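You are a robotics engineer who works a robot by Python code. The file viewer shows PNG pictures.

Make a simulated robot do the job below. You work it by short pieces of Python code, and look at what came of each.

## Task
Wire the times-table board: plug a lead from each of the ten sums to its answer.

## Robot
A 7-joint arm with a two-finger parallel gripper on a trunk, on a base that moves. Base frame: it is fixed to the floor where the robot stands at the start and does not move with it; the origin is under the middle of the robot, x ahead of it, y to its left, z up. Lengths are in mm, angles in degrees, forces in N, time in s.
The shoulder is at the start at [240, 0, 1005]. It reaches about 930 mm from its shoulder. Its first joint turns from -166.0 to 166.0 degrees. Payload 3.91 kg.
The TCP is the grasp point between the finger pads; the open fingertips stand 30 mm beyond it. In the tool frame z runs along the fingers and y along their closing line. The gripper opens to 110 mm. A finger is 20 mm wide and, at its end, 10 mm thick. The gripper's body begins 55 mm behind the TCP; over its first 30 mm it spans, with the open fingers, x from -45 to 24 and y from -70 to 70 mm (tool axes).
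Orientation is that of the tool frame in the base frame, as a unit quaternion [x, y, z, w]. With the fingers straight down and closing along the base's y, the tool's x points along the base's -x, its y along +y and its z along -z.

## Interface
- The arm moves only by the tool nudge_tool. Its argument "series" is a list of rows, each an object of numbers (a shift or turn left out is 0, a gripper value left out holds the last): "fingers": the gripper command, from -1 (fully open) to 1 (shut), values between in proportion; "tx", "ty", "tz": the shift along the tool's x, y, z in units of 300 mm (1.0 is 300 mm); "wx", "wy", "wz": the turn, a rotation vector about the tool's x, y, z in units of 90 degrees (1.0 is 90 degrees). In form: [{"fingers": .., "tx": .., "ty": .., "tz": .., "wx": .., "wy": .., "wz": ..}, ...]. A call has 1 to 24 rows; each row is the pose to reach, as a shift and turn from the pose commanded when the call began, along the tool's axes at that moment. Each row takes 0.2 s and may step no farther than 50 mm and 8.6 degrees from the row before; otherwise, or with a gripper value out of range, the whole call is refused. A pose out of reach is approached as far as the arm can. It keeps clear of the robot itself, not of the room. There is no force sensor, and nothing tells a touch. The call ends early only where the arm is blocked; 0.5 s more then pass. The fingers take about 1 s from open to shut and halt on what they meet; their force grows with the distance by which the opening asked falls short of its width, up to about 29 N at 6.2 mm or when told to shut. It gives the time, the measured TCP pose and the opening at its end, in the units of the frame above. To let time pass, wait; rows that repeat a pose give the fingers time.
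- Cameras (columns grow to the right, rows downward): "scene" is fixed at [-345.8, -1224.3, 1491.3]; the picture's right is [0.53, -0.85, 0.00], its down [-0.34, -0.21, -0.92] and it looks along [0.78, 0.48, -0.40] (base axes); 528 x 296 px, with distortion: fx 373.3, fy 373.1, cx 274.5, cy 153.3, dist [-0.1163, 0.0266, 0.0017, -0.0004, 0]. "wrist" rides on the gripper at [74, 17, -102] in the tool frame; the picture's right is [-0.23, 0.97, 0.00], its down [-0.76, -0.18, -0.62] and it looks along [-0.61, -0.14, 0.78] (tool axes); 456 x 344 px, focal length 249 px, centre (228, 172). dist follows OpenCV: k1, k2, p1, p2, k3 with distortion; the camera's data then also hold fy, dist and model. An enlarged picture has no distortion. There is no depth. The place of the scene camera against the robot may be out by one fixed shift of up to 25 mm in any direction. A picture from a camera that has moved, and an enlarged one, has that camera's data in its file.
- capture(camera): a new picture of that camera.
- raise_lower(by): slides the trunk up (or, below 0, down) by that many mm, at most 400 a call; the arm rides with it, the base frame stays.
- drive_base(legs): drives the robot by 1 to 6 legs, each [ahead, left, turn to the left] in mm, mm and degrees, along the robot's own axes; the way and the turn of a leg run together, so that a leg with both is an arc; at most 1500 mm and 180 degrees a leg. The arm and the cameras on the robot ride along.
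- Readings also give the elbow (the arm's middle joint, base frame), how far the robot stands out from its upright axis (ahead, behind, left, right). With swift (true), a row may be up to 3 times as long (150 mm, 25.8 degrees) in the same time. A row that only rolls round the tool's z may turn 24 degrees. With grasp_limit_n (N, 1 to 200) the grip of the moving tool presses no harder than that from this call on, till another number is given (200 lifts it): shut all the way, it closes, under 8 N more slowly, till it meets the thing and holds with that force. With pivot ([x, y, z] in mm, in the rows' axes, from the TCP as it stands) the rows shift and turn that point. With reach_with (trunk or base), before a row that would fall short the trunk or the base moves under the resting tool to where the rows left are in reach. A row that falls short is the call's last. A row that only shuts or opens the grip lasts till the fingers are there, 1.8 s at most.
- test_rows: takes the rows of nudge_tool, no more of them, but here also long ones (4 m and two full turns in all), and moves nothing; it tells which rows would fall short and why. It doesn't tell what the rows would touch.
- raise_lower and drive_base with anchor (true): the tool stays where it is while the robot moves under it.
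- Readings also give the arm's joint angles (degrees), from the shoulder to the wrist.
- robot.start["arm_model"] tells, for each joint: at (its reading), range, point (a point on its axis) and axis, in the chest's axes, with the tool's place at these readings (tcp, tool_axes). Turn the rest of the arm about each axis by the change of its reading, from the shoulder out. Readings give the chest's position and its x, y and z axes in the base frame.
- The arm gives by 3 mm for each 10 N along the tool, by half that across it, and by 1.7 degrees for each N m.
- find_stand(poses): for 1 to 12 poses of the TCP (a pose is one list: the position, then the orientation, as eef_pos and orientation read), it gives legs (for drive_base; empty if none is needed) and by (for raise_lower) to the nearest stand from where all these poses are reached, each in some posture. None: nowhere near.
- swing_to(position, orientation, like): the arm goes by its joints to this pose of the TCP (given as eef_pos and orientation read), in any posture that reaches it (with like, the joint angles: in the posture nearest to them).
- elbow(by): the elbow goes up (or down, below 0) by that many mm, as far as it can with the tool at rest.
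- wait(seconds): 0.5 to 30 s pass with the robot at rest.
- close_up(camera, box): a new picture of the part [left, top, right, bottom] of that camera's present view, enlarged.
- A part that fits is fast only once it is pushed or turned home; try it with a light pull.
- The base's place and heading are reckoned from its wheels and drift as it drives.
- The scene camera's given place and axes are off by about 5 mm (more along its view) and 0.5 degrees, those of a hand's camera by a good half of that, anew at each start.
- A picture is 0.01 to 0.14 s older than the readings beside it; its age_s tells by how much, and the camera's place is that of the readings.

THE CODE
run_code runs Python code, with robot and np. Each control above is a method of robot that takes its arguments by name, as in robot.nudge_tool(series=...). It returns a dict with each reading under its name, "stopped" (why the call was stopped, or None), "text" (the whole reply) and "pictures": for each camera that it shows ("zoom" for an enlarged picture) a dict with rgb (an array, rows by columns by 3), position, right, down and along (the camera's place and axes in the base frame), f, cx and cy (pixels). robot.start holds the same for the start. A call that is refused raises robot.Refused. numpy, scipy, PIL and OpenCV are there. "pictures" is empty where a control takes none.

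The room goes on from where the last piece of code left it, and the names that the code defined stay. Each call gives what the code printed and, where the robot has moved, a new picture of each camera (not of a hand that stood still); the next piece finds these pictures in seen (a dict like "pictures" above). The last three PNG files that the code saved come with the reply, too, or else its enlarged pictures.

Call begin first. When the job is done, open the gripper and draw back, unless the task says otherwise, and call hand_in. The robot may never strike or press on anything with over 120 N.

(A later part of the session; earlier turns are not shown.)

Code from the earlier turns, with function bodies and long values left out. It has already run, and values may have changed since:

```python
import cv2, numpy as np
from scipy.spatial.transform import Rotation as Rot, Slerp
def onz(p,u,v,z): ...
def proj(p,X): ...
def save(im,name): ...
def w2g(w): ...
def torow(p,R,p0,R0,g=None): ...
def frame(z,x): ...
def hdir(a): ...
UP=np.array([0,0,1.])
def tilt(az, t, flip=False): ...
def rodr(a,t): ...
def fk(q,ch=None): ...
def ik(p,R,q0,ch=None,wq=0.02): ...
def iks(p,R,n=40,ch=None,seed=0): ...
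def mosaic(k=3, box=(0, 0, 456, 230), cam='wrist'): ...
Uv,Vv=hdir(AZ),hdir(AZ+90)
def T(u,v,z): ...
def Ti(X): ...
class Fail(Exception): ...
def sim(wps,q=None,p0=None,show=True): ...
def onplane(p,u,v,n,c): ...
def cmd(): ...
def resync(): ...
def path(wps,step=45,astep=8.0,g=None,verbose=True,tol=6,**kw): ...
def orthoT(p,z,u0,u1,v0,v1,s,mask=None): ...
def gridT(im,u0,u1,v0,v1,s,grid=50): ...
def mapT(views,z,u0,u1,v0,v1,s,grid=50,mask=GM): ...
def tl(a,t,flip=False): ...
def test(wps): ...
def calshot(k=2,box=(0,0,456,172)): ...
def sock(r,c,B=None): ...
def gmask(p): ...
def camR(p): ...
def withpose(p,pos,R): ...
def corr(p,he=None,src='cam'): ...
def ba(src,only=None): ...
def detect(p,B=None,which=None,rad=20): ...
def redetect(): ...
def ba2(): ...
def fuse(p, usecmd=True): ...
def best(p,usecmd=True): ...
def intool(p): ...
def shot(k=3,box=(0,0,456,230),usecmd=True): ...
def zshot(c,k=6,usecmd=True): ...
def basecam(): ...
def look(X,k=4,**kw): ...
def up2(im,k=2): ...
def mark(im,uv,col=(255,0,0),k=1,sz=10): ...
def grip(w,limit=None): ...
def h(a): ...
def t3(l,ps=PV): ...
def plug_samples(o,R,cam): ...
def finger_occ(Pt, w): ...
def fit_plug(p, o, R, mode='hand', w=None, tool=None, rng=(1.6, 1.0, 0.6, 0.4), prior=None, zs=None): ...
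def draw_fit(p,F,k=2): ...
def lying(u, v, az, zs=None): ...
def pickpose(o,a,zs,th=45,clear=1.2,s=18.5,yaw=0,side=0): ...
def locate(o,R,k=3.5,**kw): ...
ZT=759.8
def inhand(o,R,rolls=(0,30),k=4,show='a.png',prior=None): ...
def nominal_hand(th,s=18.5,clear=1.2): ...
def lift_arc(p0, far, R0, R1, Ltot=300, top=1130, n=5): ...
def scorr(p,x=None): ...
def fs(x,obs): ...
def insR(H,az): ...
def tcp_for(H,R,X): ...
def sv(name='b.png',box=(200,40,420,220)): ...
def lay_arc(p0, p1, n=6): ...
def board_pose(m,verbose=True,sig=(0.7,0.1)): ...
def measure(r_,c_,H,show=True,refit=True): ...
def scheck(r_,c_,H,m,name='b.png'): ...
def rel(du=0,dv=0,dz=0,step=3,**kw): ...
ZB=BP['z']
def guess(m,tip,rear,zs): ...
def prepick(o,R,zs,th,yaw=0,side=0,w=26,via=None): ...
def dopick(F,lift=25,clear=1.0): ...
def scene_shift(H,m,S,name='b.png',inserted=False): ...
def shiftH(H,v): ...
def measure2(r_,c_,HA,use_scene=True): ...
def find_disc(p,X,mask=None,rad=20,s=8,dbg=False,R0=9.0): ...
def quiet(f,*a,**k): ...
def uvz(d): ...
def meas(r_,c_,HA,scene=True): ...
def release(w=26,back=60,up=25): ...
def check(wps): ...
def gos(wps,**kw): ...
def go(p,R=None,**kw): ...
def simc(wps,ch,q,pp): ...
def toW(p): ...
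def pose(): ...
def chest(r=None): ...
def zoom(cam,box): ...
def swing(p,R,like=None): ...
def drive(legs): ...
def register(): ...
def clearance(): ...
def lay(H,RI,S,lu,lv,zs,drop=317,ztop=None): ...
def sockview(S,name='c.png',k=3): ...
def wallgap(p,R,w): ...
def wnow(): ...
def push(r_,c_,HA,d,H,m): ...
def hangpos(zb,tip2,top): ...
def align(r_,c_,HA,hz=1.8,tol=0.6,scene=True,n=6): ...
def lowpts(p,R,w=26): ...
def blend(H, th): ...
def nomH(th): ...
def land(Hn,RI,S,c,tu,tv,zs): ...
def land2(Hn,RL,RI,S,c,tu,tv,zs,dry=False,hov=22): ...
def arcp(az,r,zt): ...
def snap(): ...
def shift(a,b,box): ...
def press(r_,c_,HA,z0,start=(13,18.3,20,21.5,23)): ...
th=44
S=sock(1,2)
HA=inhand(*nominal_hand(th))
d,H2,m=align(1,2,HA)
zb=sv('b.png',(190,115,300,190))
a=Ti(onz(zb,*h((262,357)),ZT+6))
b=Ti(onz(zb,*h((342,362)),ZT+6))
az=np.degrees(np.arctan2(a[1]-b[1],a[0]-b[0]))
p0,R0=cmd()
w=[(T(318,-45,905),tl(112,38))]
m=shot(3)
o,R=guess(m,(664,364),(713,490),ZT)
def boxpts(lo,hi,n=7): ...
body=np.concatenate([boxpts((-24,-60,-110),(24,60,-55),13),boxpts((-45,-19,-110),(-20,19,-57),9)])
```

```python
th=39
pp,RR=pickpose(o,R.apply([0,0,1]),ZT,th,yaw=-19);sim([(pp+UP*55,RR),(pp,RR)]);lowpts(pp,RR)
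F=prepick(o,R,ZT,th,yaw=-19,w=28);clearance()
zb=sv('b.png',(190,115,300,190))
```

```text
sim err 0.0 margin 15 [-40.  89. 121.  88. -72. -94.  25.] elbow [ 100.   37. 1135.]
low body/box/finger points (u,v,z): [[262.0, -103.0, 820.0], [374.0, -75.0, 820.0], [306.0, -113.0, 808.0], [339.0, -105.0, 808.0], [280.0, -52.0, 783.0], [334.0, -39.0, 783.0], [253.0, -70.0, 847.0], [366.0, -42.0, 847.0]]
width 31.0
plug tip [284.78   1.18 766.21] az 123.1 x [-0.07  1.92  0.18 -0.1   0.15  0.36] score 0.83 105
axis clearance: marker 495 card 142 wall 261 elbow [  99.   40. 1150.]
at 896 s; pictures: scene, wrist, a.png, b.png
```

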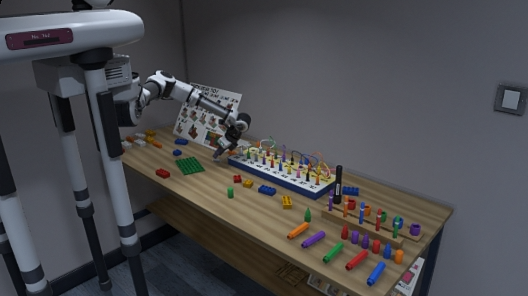

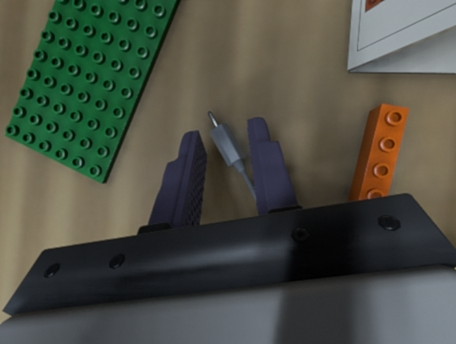

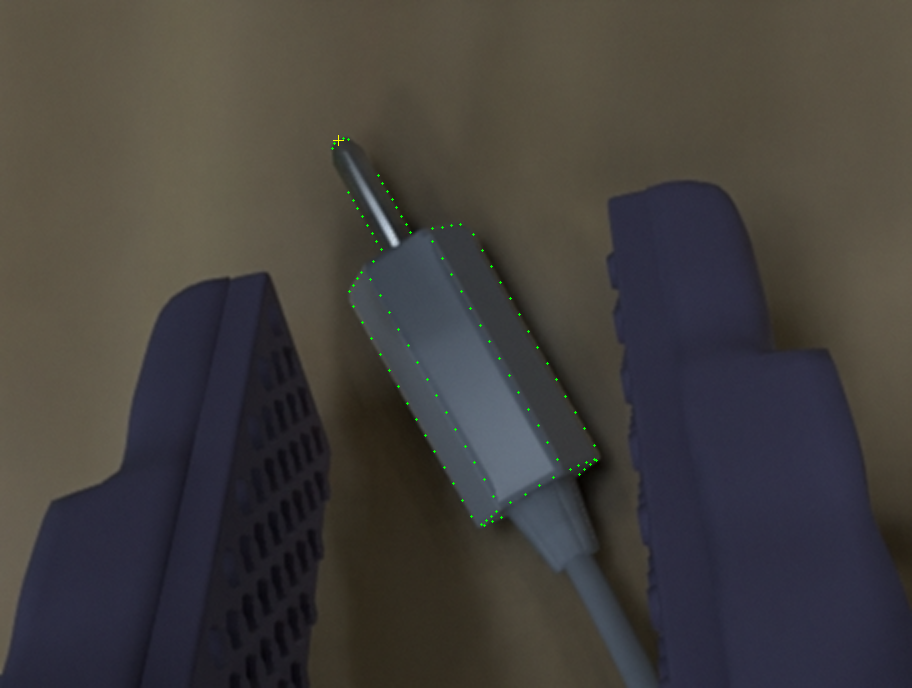

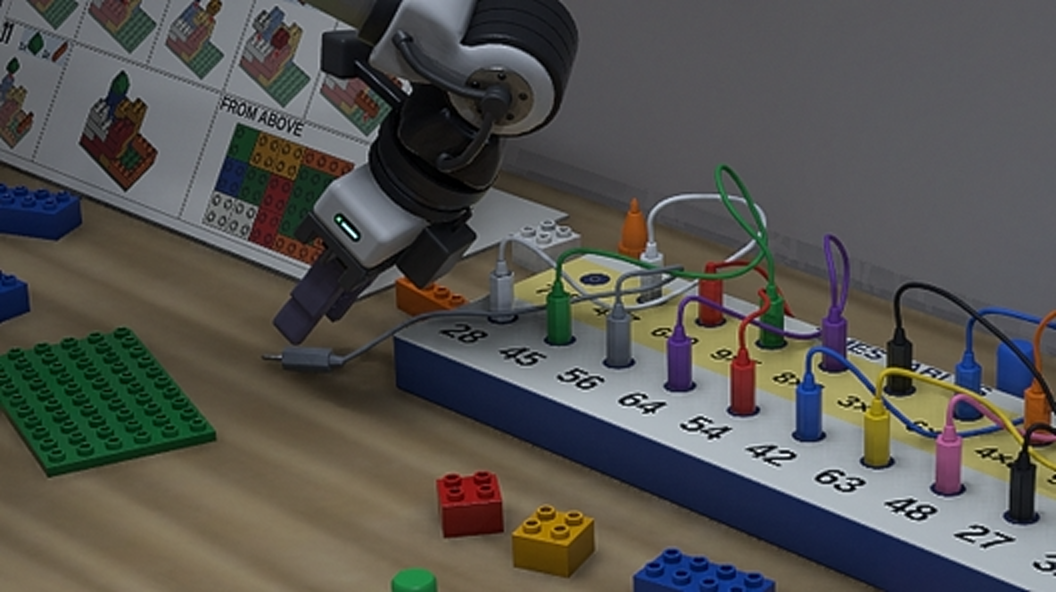

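```python
assert F['score']>0.6
H=dopick(F,lift=22)
p0,R0=cmd()
gos([(T(312,-52,860),R0),(T(330,-80,915),R0)],step=12)
zb=sv('b.png',(205,105,305,180))
S=sock(0,0);RI=insR(blend(H,th),-52);pe=tcp_for(H,RI,S+UP*22);ph=pe-UP*36
print('cam',Ti(ph+RI.apply([74,17,-102])).round(),'body',Ti(ph+RI.apply([[24,58,-55],[24,-58,-55],[24,58,-110],[-22,58,-110]])).round().tolist())
```

```text
plug tip [285.63   0.44 765.95] az 123.0 x [ 0.69 -0.87 -0.15 -0.53  0.06 -0.15] score 0.88 105
corner above surface 1.27 tip in tool [ 17.38 -10.84  45.95]
width 13.0
at [307.4  -37.93 812.  ] err [ 2.65 -1.3   0.44] [ 0.05 -0.07 -0.07] w 13.0 q [-41.  91. 120.  89. -73. -95.  25.]
hand: tip [17.54  0.09 49.75] pitch 46.9 side -0.3 roll0 0 x [-0.44  0.16  2.25  4.13  0.28 -0.51] score 0.68 63
at [331.38 -82.02 916.  ] err [ 1.05 -2.22  1.  ] [ 0.05 -0.07 -0.07] w 13.0 q [ -37.  100.  113.   90.  -83. -102.   26.]
cam [367.  13. 837.] body [[441.0, -15.0, 845.0], [349.0, -87.0, 845.0], [415.0, 18.0, 881.0], [433.0, -6.0, 916.0]]
at 902 s; pictures: scene, wrist, a.png, b.png
```

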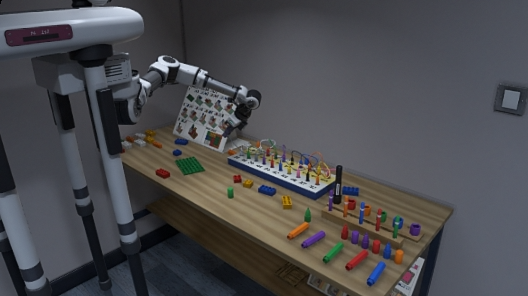

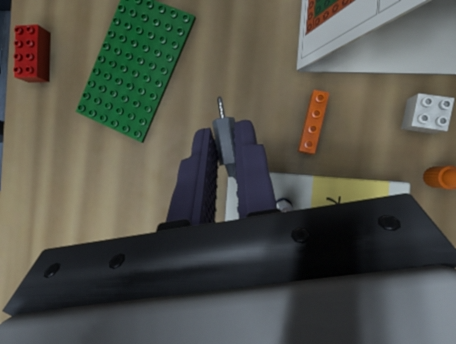

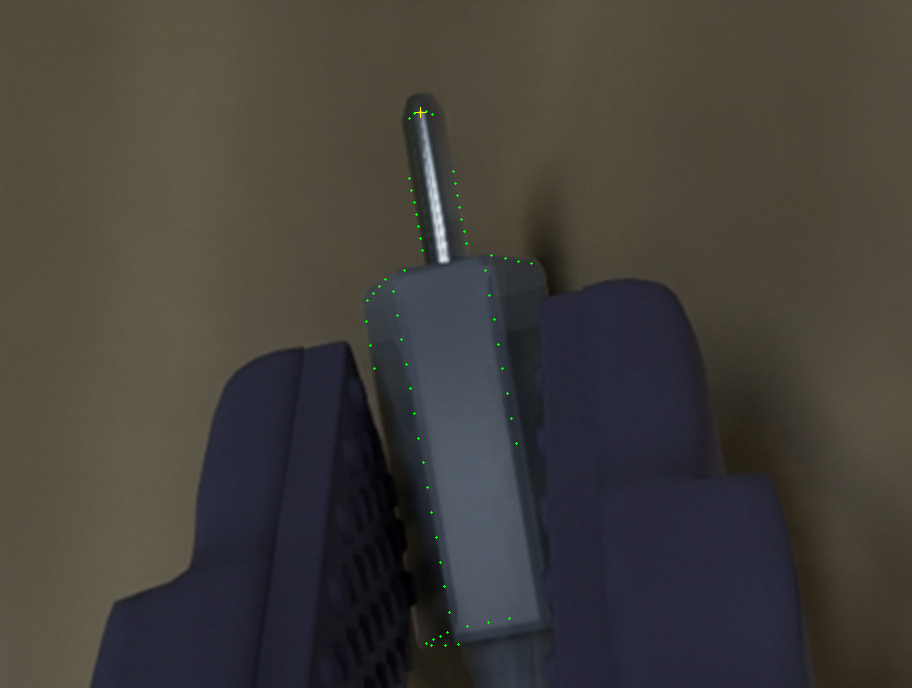

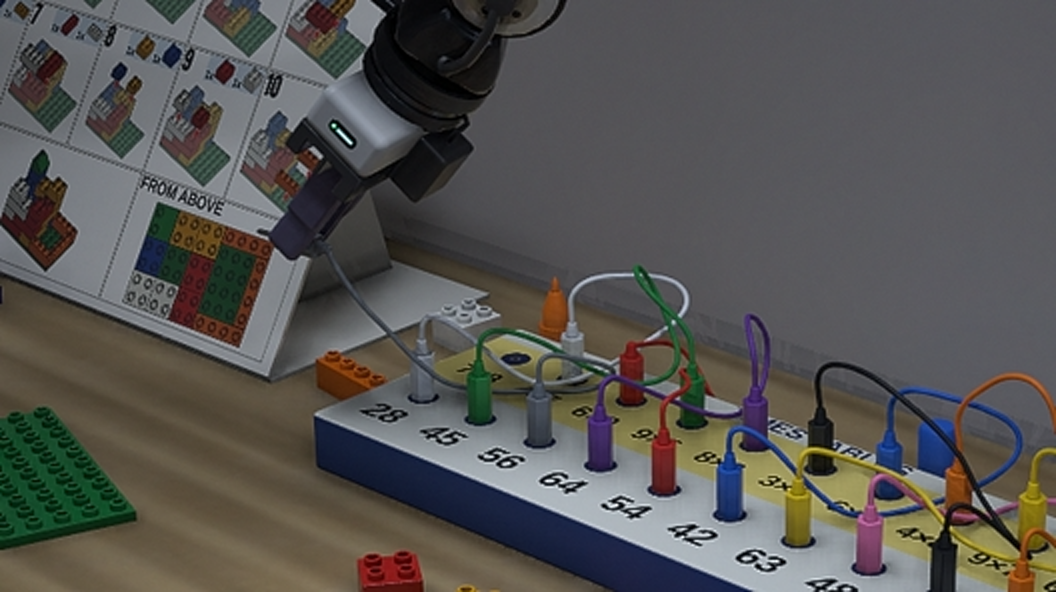

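```python
Hn=nomH(th);RI=insR(Hn,-52);pe=tcp_for(Hn,RI,S+UP*22)
p0,R0=cmd();sl=Slerp([0,1],Rot.concatenate([R0,RI]))
w=[(T(345,-105,950),sl(0.3)),(T(385,-115,960),sl(0.75)),(T(425,-112,958),RI),(pe+UP*75+Uv*22,RI)]
for i in range(1,len(w)+1): sim(w[:i])
q,_,_=sim(w+[(pe-UP*40,RI)]);print(Ti(fk(q)[2][3:]).round())
gos(w,step=16);clearance()
zb=sv('b.png',(215,105,305,180))
HA=inhand(*nominal_hand(th))
m=shot(3);save(m['rgb'][::-1,::-1],'c.png')
```

```text
sim err 0.0 margin 16 [-49.  98.  99.  95. -89. -89.  24.] elbow [  68.   72. 1208.]
sim err 0.0 margin 16 [-62.  83.  87.  97. -93. -66.  27.] elbow [   1.  127. 1121.]
sim err 0.0 margin 16 [-64.  70.  81.  91. -98. -55.  37.] elbow [ -17.  119. 1046.]
sim err 0.0 margin 16 [ -60.   69.   80.   81. -100.  -55.   43.] elbow [   3.  103. 1040.]
sim err 0.0 margin 16 [-63.  59.  86.  79. -97. -50.  52.] elbow [-22.  87. 981.]
[[-22.  87. 981.]
 [ 97.  88. 959.]
 [334.  28. 950.]
 [367. -15. 906.]]
at [455.42 -96.23 939.  ] err [1.91 0.84 2.71] [-0.15  0.16 -0.26] w 13.0 q [ -60.   70.   80.   81. -101.  -55.   44.]
axis clearance: marker 603 card 114 wall 171 elbow [   5.  104. 1044.]
hand: tip [20.13  0.6  46.91] pitch 54.0 side 1.1 roll0 0 x [ 1.01  0.33  0.79 -3.06 -1.02  2.5 ] score 0.96 62
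at 906 s; pictures: scene, wrist, b.png, a.png, c.png
```

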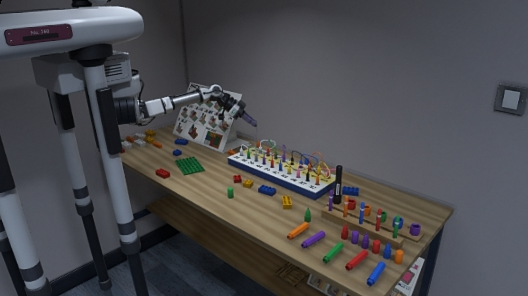

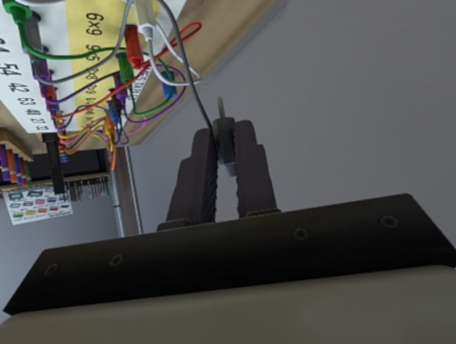

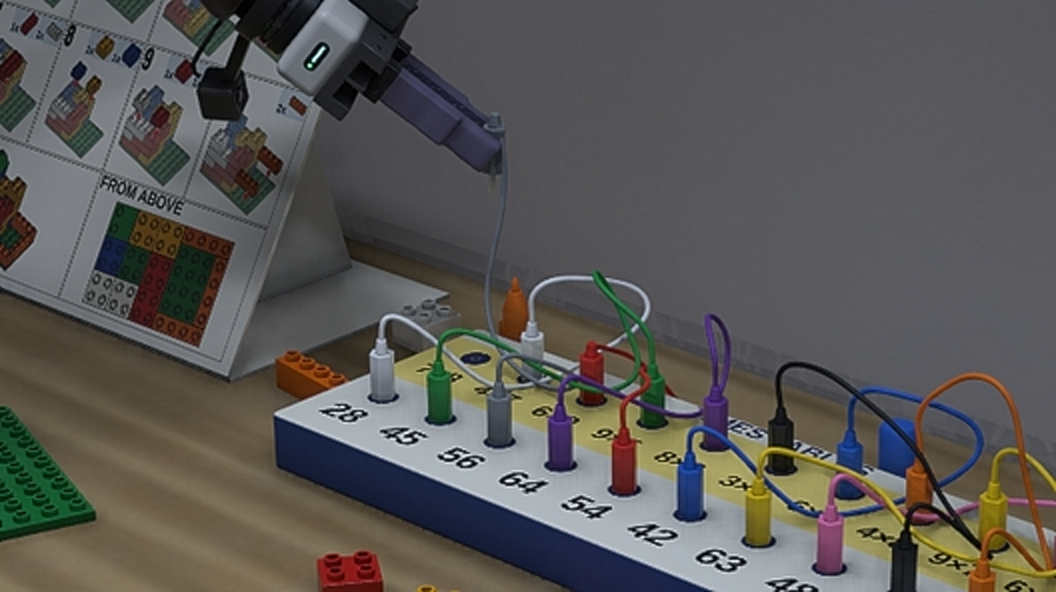

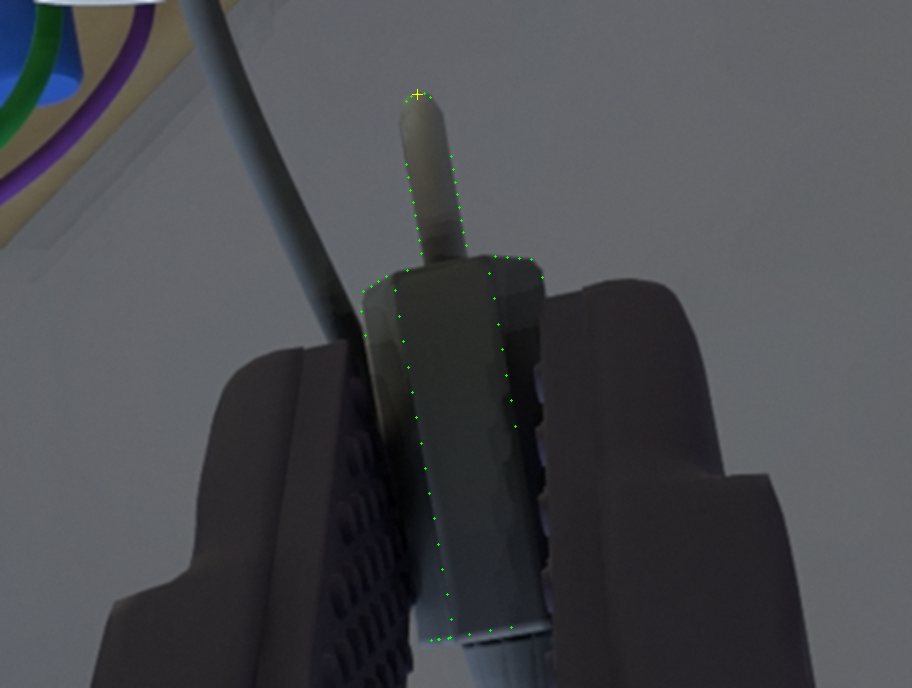

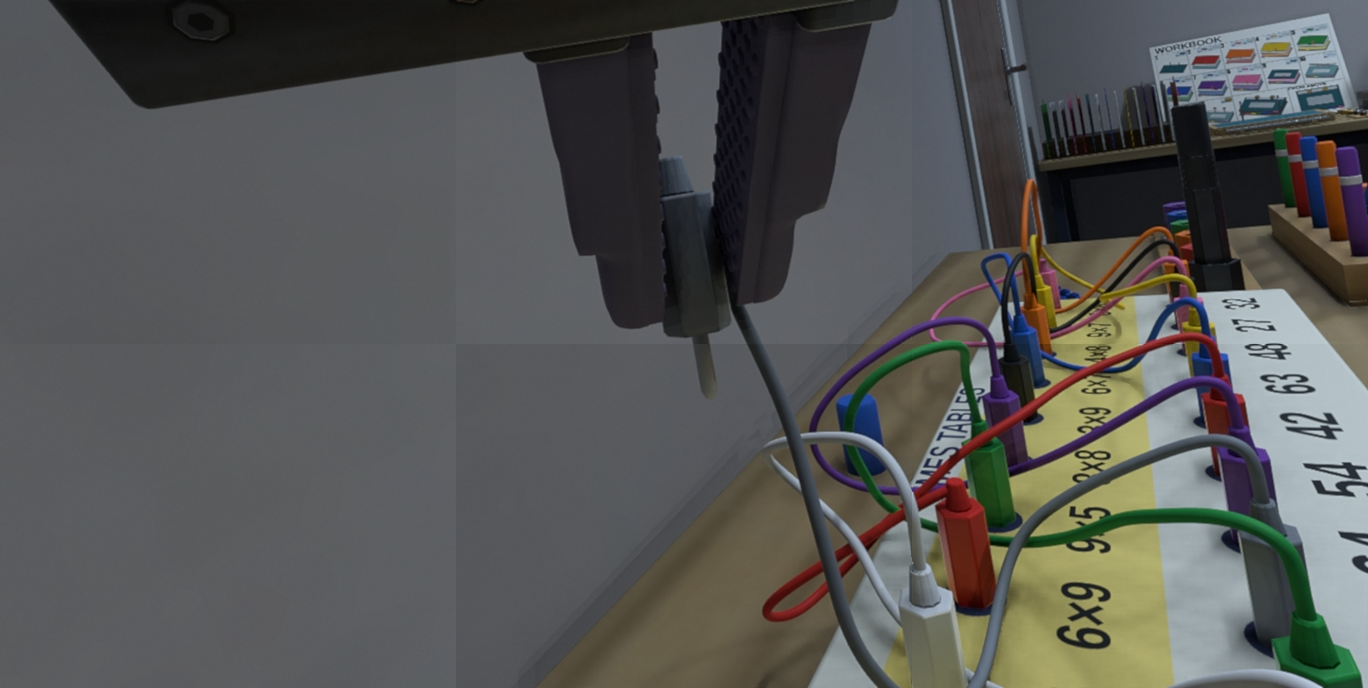

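```python
H=HA;Hb=dict(H);a_=H['axis']*0.7+Hn['R'].apply([0,0,1.])*0.3;Hb['axis']=a_/np.linalg.norm(a_)
RI=insR(Hb,-52);pe=tcp_for(H,RI,S+UP*22);ph=pe-UP*36
print('cam',Ti(ph+RI.apply([74,17,-102])).round(),'body',Ti(ph+RI.apply([[24,58,-55],[24,-58,-55],[24,58,-110],[-22,58,-110]])).round().tolist())
gos([(pe+UP*50+Uv*20-Vv*5,RI),(pe+UP*18+Uv*16-Vv*6,RI)],step=9);clearance()
zb=sv('b.png',(215,110,295,175))
m=shot(3);save(m['rgb'][::-1,::-1],'c.png')
```

```text
cam [367.  13. 827.] body [[441.0, -15.0, 839.0], [350.0, -86.0, 840.0], [414.0, 20.0, 872.0], [432.0, -1.0, 908.0]]
at [ 448.08 -103.56  881.3 ] err [ 0.81 -1.03  1.66] [ 0.23  0.01 -0.15] w 13.0 q [ -61.   63.   82.   80. -100.  -52.   49.]
axis clearance: marker 594 card 102 wall 179 elbow [  -7.   92. 1007.]
at 908 s; pictures: scene, wrist, b.png, c.png
```

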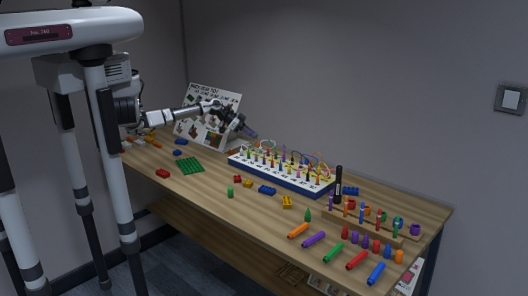

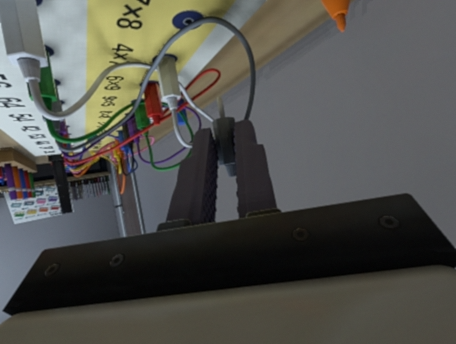

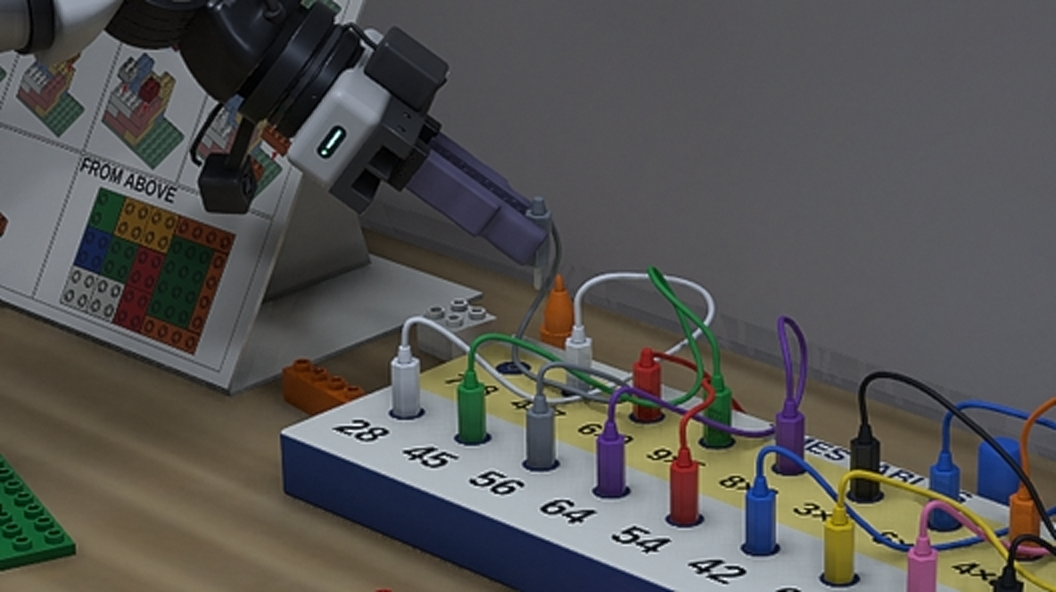

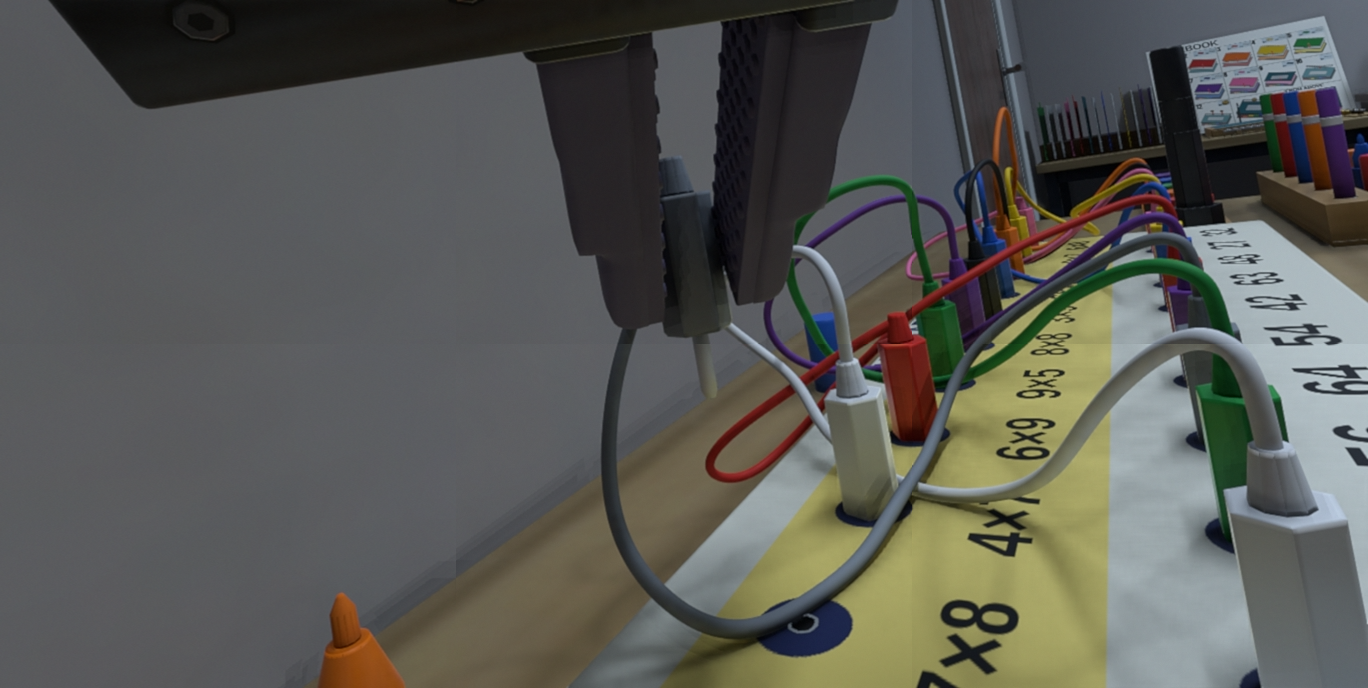

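```python
w=[(pe+UP*55+Uv*22-Vv*12,RI),(pe+UP*45+Uv*55-Vv*28,RI),(pe+UP*10+Uv*58-Vv*30,RI)]
for p_,_ in w: print('cam',Ti(p_+RI.apply([74,17,-102])).round(),'body',Ti(p_+RI.apply([[24,58,-55],[24,58,-110],[-22,58,-110]])).round().tolist())
q,_,_=sim(w);print(Ti(fk(q)[2][3:]).round())
gos(w,step=8);clearance()
zb=sv('b.png',(225,110,305,175))
m=shot(3);save(m['rgb'][::-1,::-1],'c.png')
```

```text
cam [389.   1. 918.] body [[463.0, -27.0, 930.0], [436.0, 8.0, 963.0], [454.0, -13.0, 999.0]]
cam [422. -15. 908.] body [[496.0, -43.0, 920.0], [469.0, -8.0, 953.0], [487.0, -29.0, 989.0]]
cam [425. -17. 873.] body [[499.0, -45.0, 885.0], [472.0, -10.0, 918.0], [490.0, -31.0, 954.0]]
sim err 0.0 margin 58 [ -52.   64.   80.   70. -101.  -51.   52.] elbow [  33.   63. 1011.]
[[  33.   63. 1011.]
 [ 152.   65.  994.]
 [ 389.    4.  995.]
 [ 423.  -41.  953.]]
at [ 489.69 -127.26  872.9 ] err [ 0.48 -0.67  1.26] [ 0.18 -0.08 -0.13] w 13.0 q [ -52.   64.   79.   70. -101.  -51.   52.]
axis clearance: marker 578 card 94 wall 137 elbow [  36.   62. 1012.]
at 911 s; pictures: scene, wrist, b.png, c.png
```

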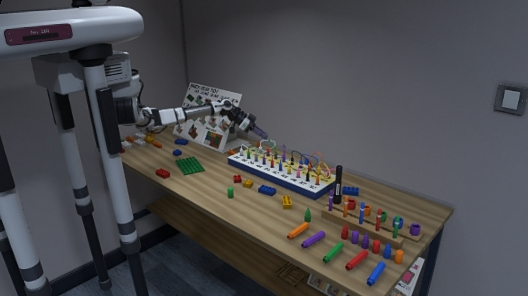

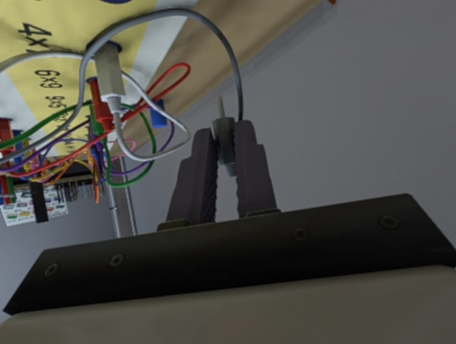

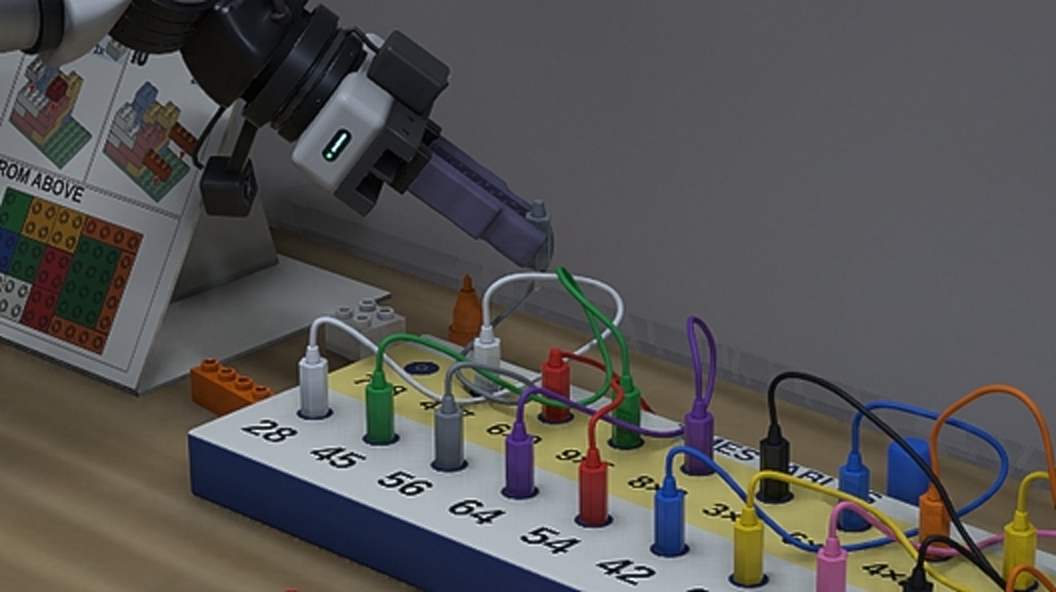

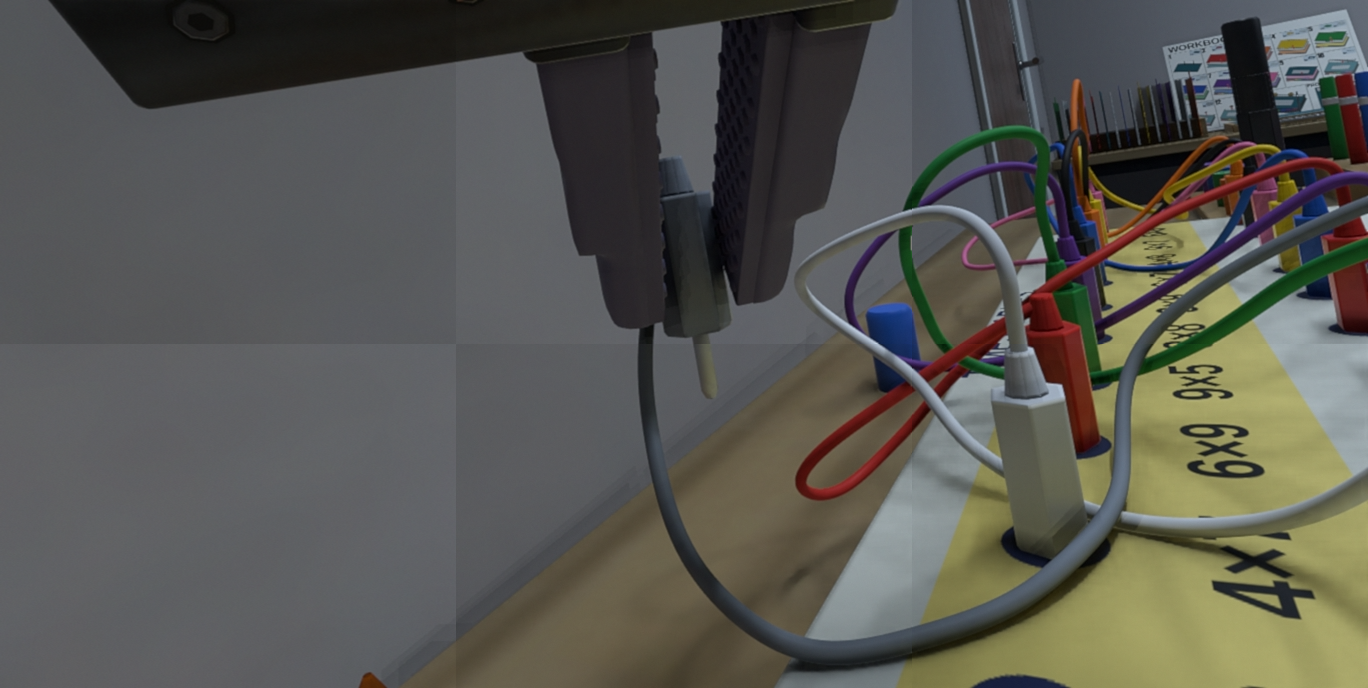

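```python
w=[(pe+UP*14+Uv*60-Vv*38,RI),(pe-UP*8+Uv*56-Vv*38,RI),(pe-UP*8+Uv*25-Vv*22,RI)]
gos(w,step=6);m=shot(3);save(m['rgb'][::-1,::-1],'a.png')
gos([(pe-UP*8,RI)],step=6);clearance()
zb=sv('b.png',(225,110,305,175));sockview(S)
```

```text
at [ 458.05 -120.52  854.8 ] err [ 1.62 -2.12  1.16] [ 0.43 -0.05 -0.01] w 13.0 q [-58.  61.  82.  77. -98. -51.  50.]
at [432.32 -96.74 854.4 ] err [ 1.18 -0.26  0.76] [ 0.32 -0.04 -0.11] w 13.0 q [-64.  61.  84.  81. -99. -52.  51.]
axis clearance: marker 599 card 96 wall 194 elbow [-24.  93. 990.]
at 916 s; pictures: scene, wrist, a.png, b.png, c.png
```

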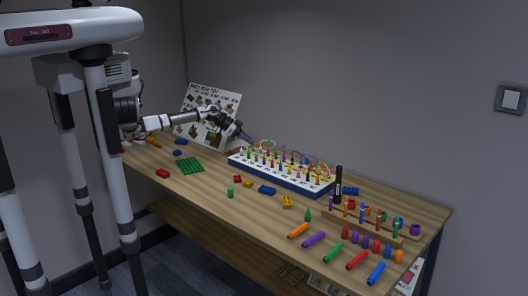

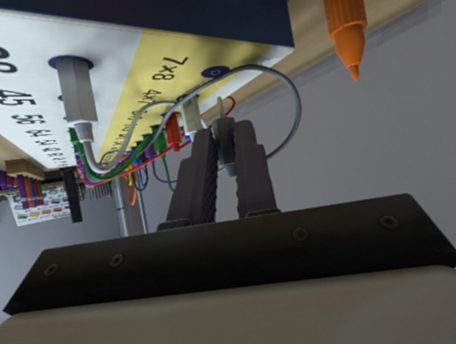

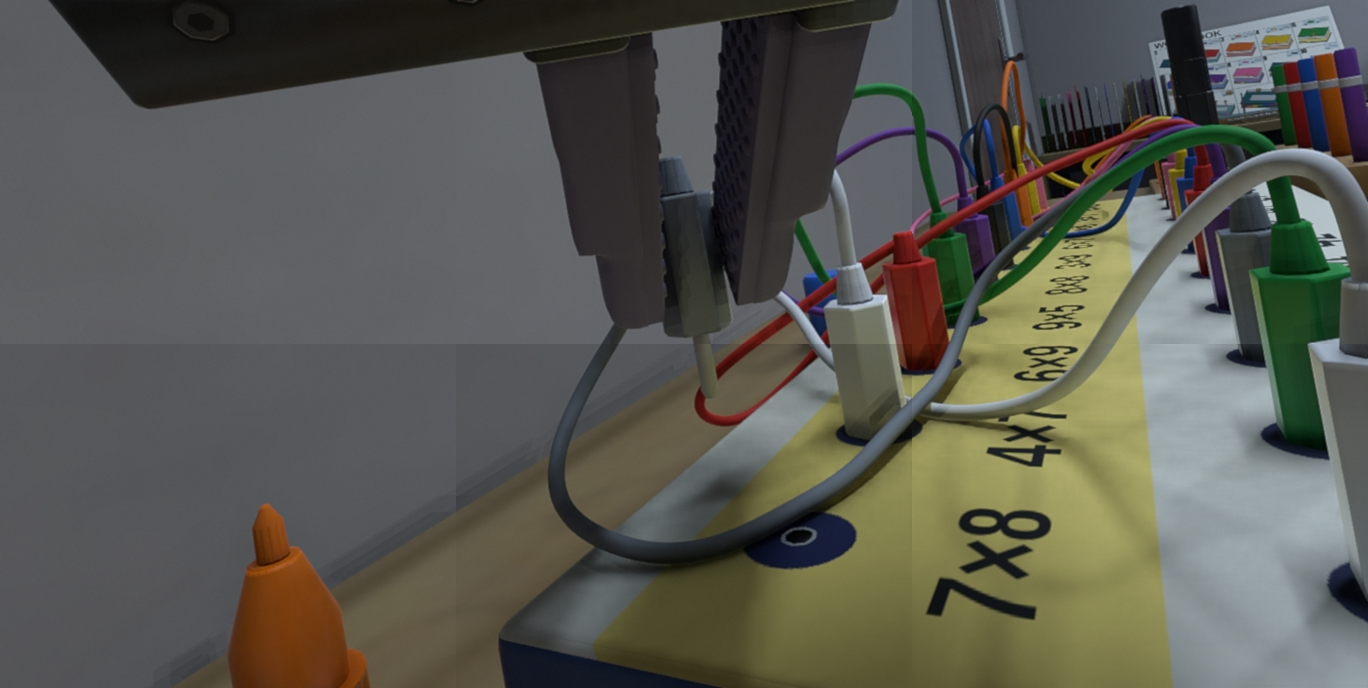

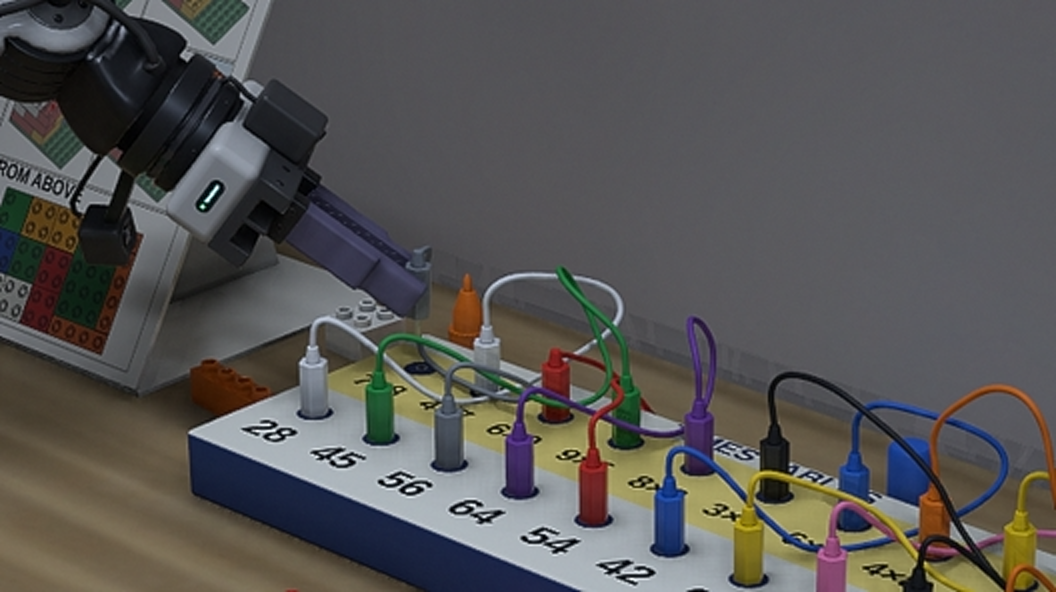

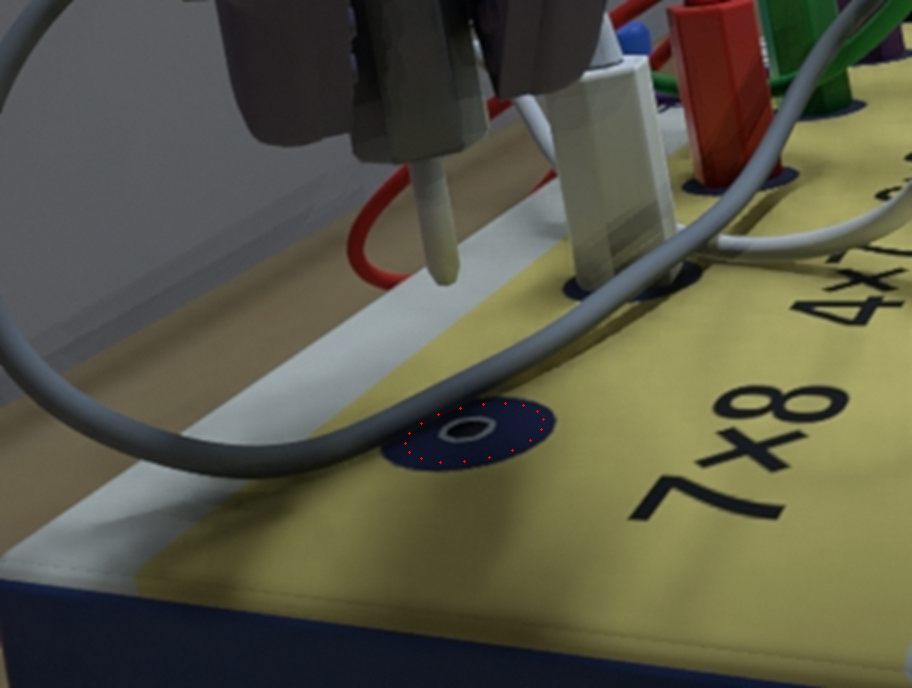

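```python
HA=inhand(*nominal_hand(th)); d,H2,m=align(0,0,HA,hz=1.2)
sockview(S,'b.png')
p0=cmd()[0].copy();dirn=Uv*np.cos(np.radians(-35))+Vv*np.sin(np.radians(-35))
go(p0+dirn*20-UP*0.3,step=2.5)
sockview(S,'a.png')
go(p0,step=3)
sockview(S,'c.png')
```

```text
hand: tip [20.22  0.37 46.84] pitch 54.3 side 0.7 roll0 0 x [ 1.06  0.2   0.77 -3.3  -0.62  2.78] score 0.84 56
  [-0.86  0.58 15.46] | board fit n 2 | hand [20.64  0.51 45.81] 0.9 lean [-1.   1.4] target seen True | pin 2.5 8.0 body -2.4 11.0 -> along sight -1.23 | lag 1.3
  [ 2.1  -3.08  3.89] | board fit n 2 | hand [19.17  0.07 49.56] 0.87 lean [-1.4  1.8] target seen True | pin 2.95 15.0 body -2.9 9.0 -> along sight 3.22 | lag 1.3
  [-0.33  0.16  1.56] | board fit n 2 | hand [19.86  0.27 48.17] 0.82 lean [-1.5  2.4] target seen True | pin 1.85 29.0 body -2.55 16.0 -> along sight 1.99 | lag 1.3
at [ 447.1  -106.35  841.7 ] err [0.33 0.01 1.52] [ 0.27 -0.01 -0.24] w 13.0 q [-60.  60.  83.  77. -99. -51.  53.]
at [432.5 -96.  842.2] err [ 1.92 -1.38  1.72] [ 0.26 -0.13 -0.08] w 13.0 q [-64.  60.  84.  80. -99. -52.  53.]
at 921 s; pictures: scene, wrist, b.png, a.png, c.png
```

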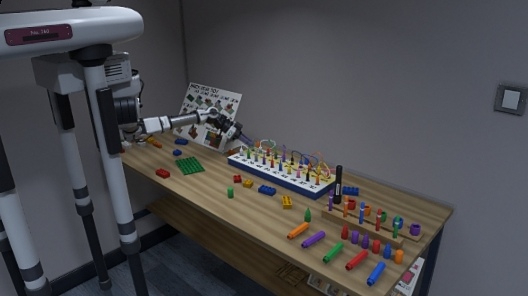

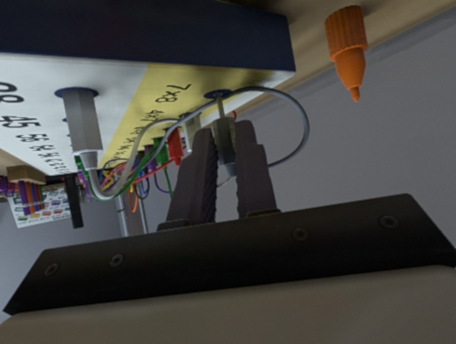

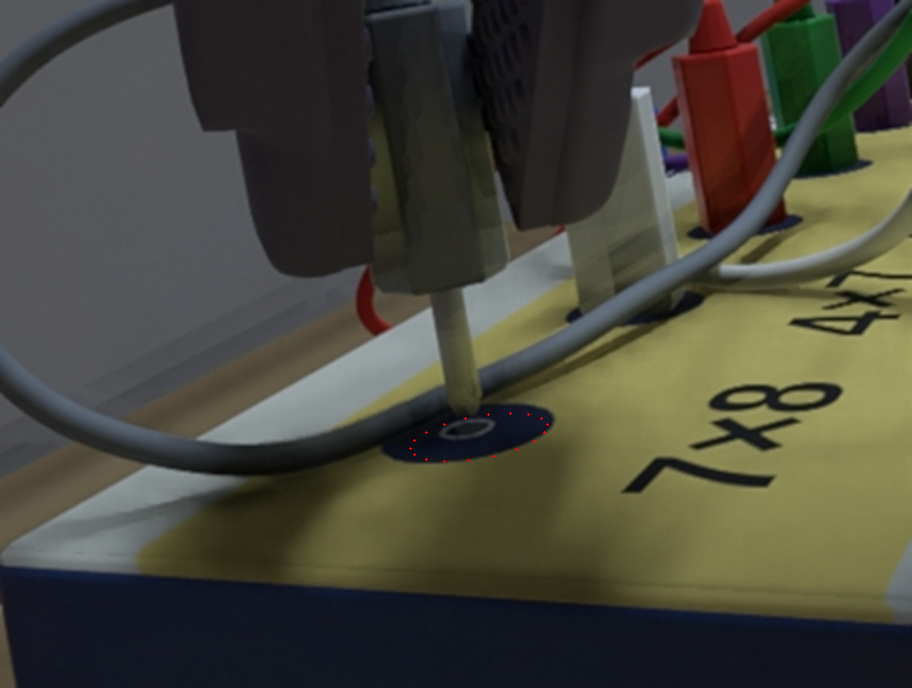

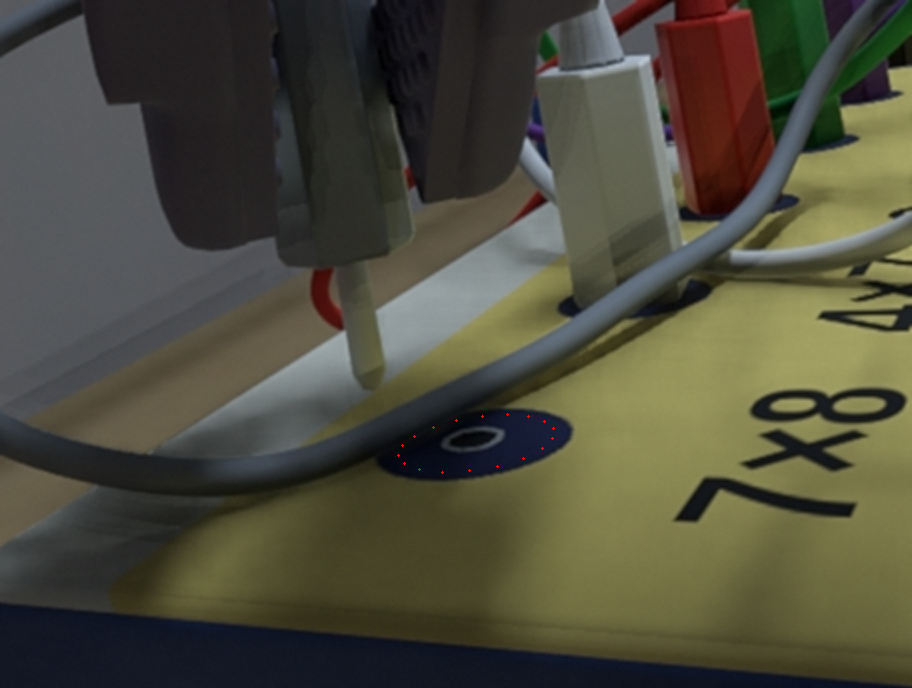

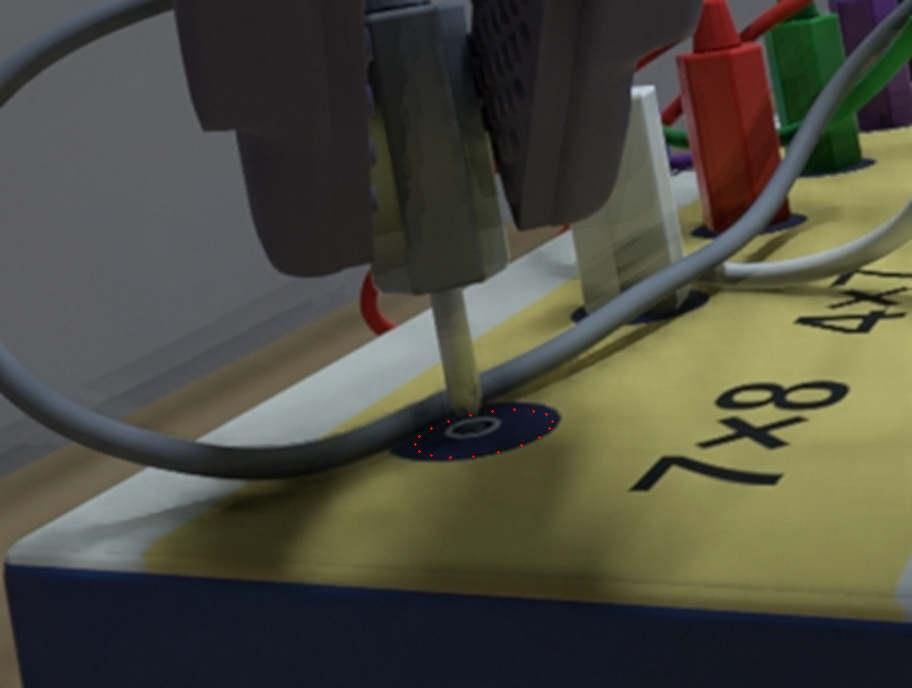

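```python
d,H2,m=meas(0,0,HA)
c0=proj(scorr(zoom('scene',(230,130,274,174))),S)[0]
zs_=scorr(zoom('scene',(235,140,265,160)));im=up2(zs_['rgb']);save(im,'c.png')
print(proj(zs_,np.array([S,S+UP*1.5,S+UP*16]))*2+0.5, zs_['f'])
```

```text
  [-1.3   3.03  2.4 ] | board fit n 2 | hand [20.95  0.56 45.3 ] 0.87 lean [-1.6  2.2] target seen True | pin 2.1 20.0 body -2.6 20.0 -> along sight -1.72 | lag 1.3
[[621.46 305.73]
 [621.22 297.39]
 [618.97 216.44]] 5293.0
at 921 s; pictures: a.png, b.png, c.png
```

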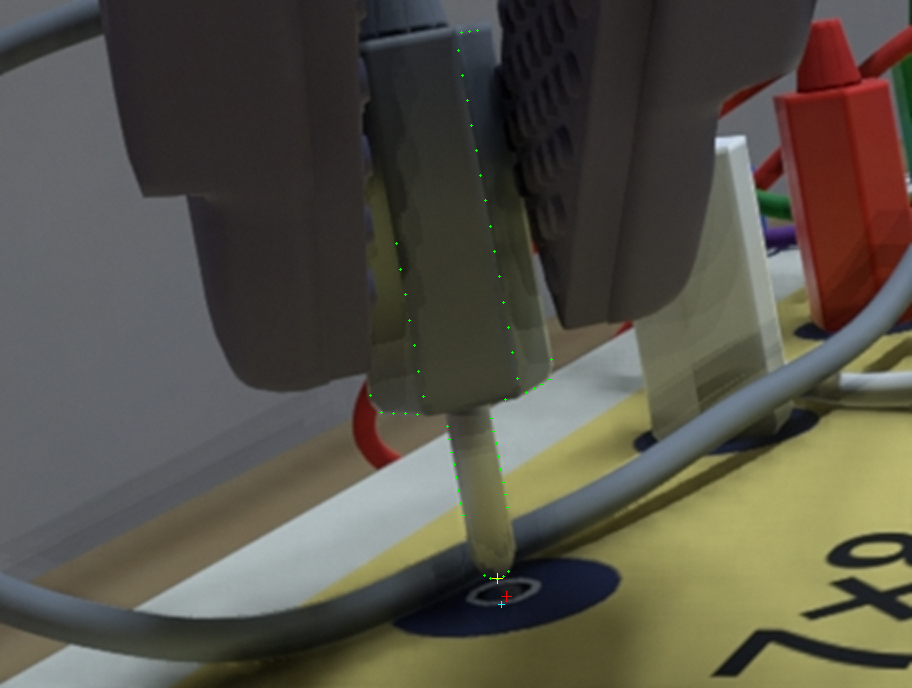

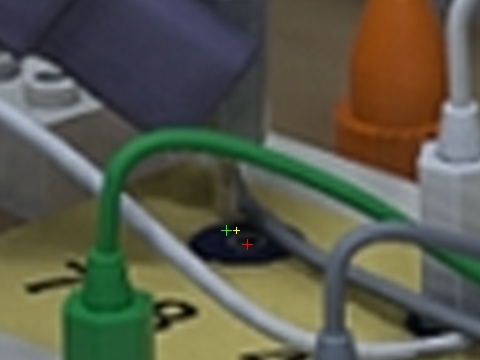

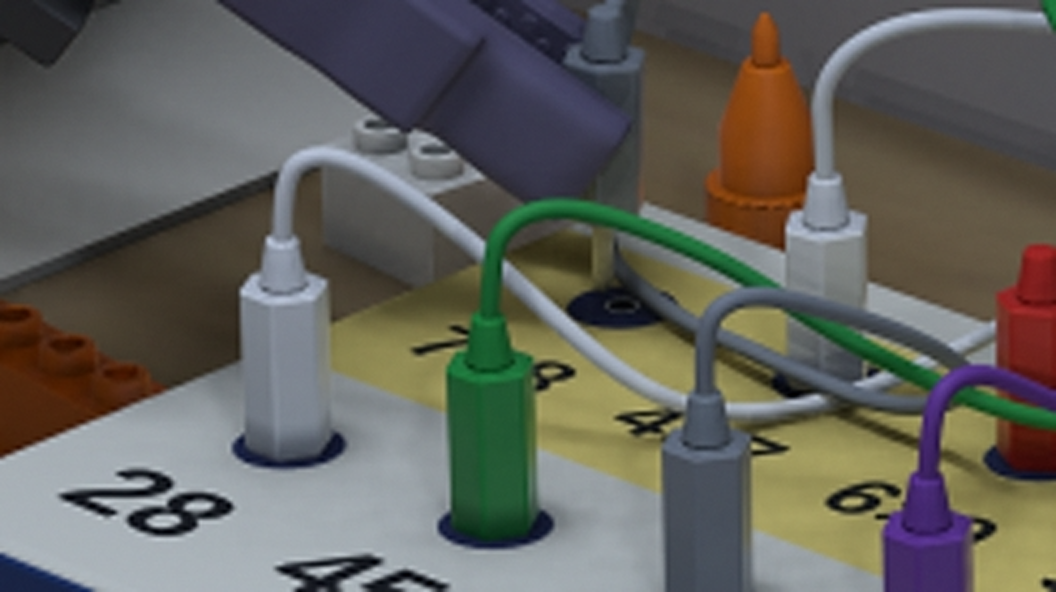

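```python
p0=cmd()[0].copy()-UP*2.1
go(p0,step=2);sockview(S,'b.png')
dirn=Uv*np.cos(np.radians(-35))+Vv*np.sin(np.radians(-35))
go(p0+dirn*28,step=2.5)
sockview(S,'a.png')
go(p0+dirn*3+UP*0.5,step=3)
zs_=scorr(zoom('scene',(235,140,265,160)));save(up2(zs_['rgb']),'b.png')
sockview(S,'c.png')
```

```text
at [432.02 -94.87 839.7 ] err [ 1.62 -0.18  1.32] [ 0.27 -0.01 -0.24] w 13.0 q [-64.  59.  84.  80. -99. -52.  53.]
at [ 455.91 -112.15  841.5 ] err [ 2.38 -1.53  3.12] [ 0.25 -0.06 -0.29] w 13.0 q [ -59.   60.   83.   75. -100.  -50.   53.]
at [434.13 -96.05 841.8 ] err [1.36 0.4  2.92] [ 0.27 -0.01 -0.24] w 13.0 q [-63.  59.  84.  79. -98. -52.  53.]
at 927 s; pictures: scene, wrist, a.png, b.png, c.png
```

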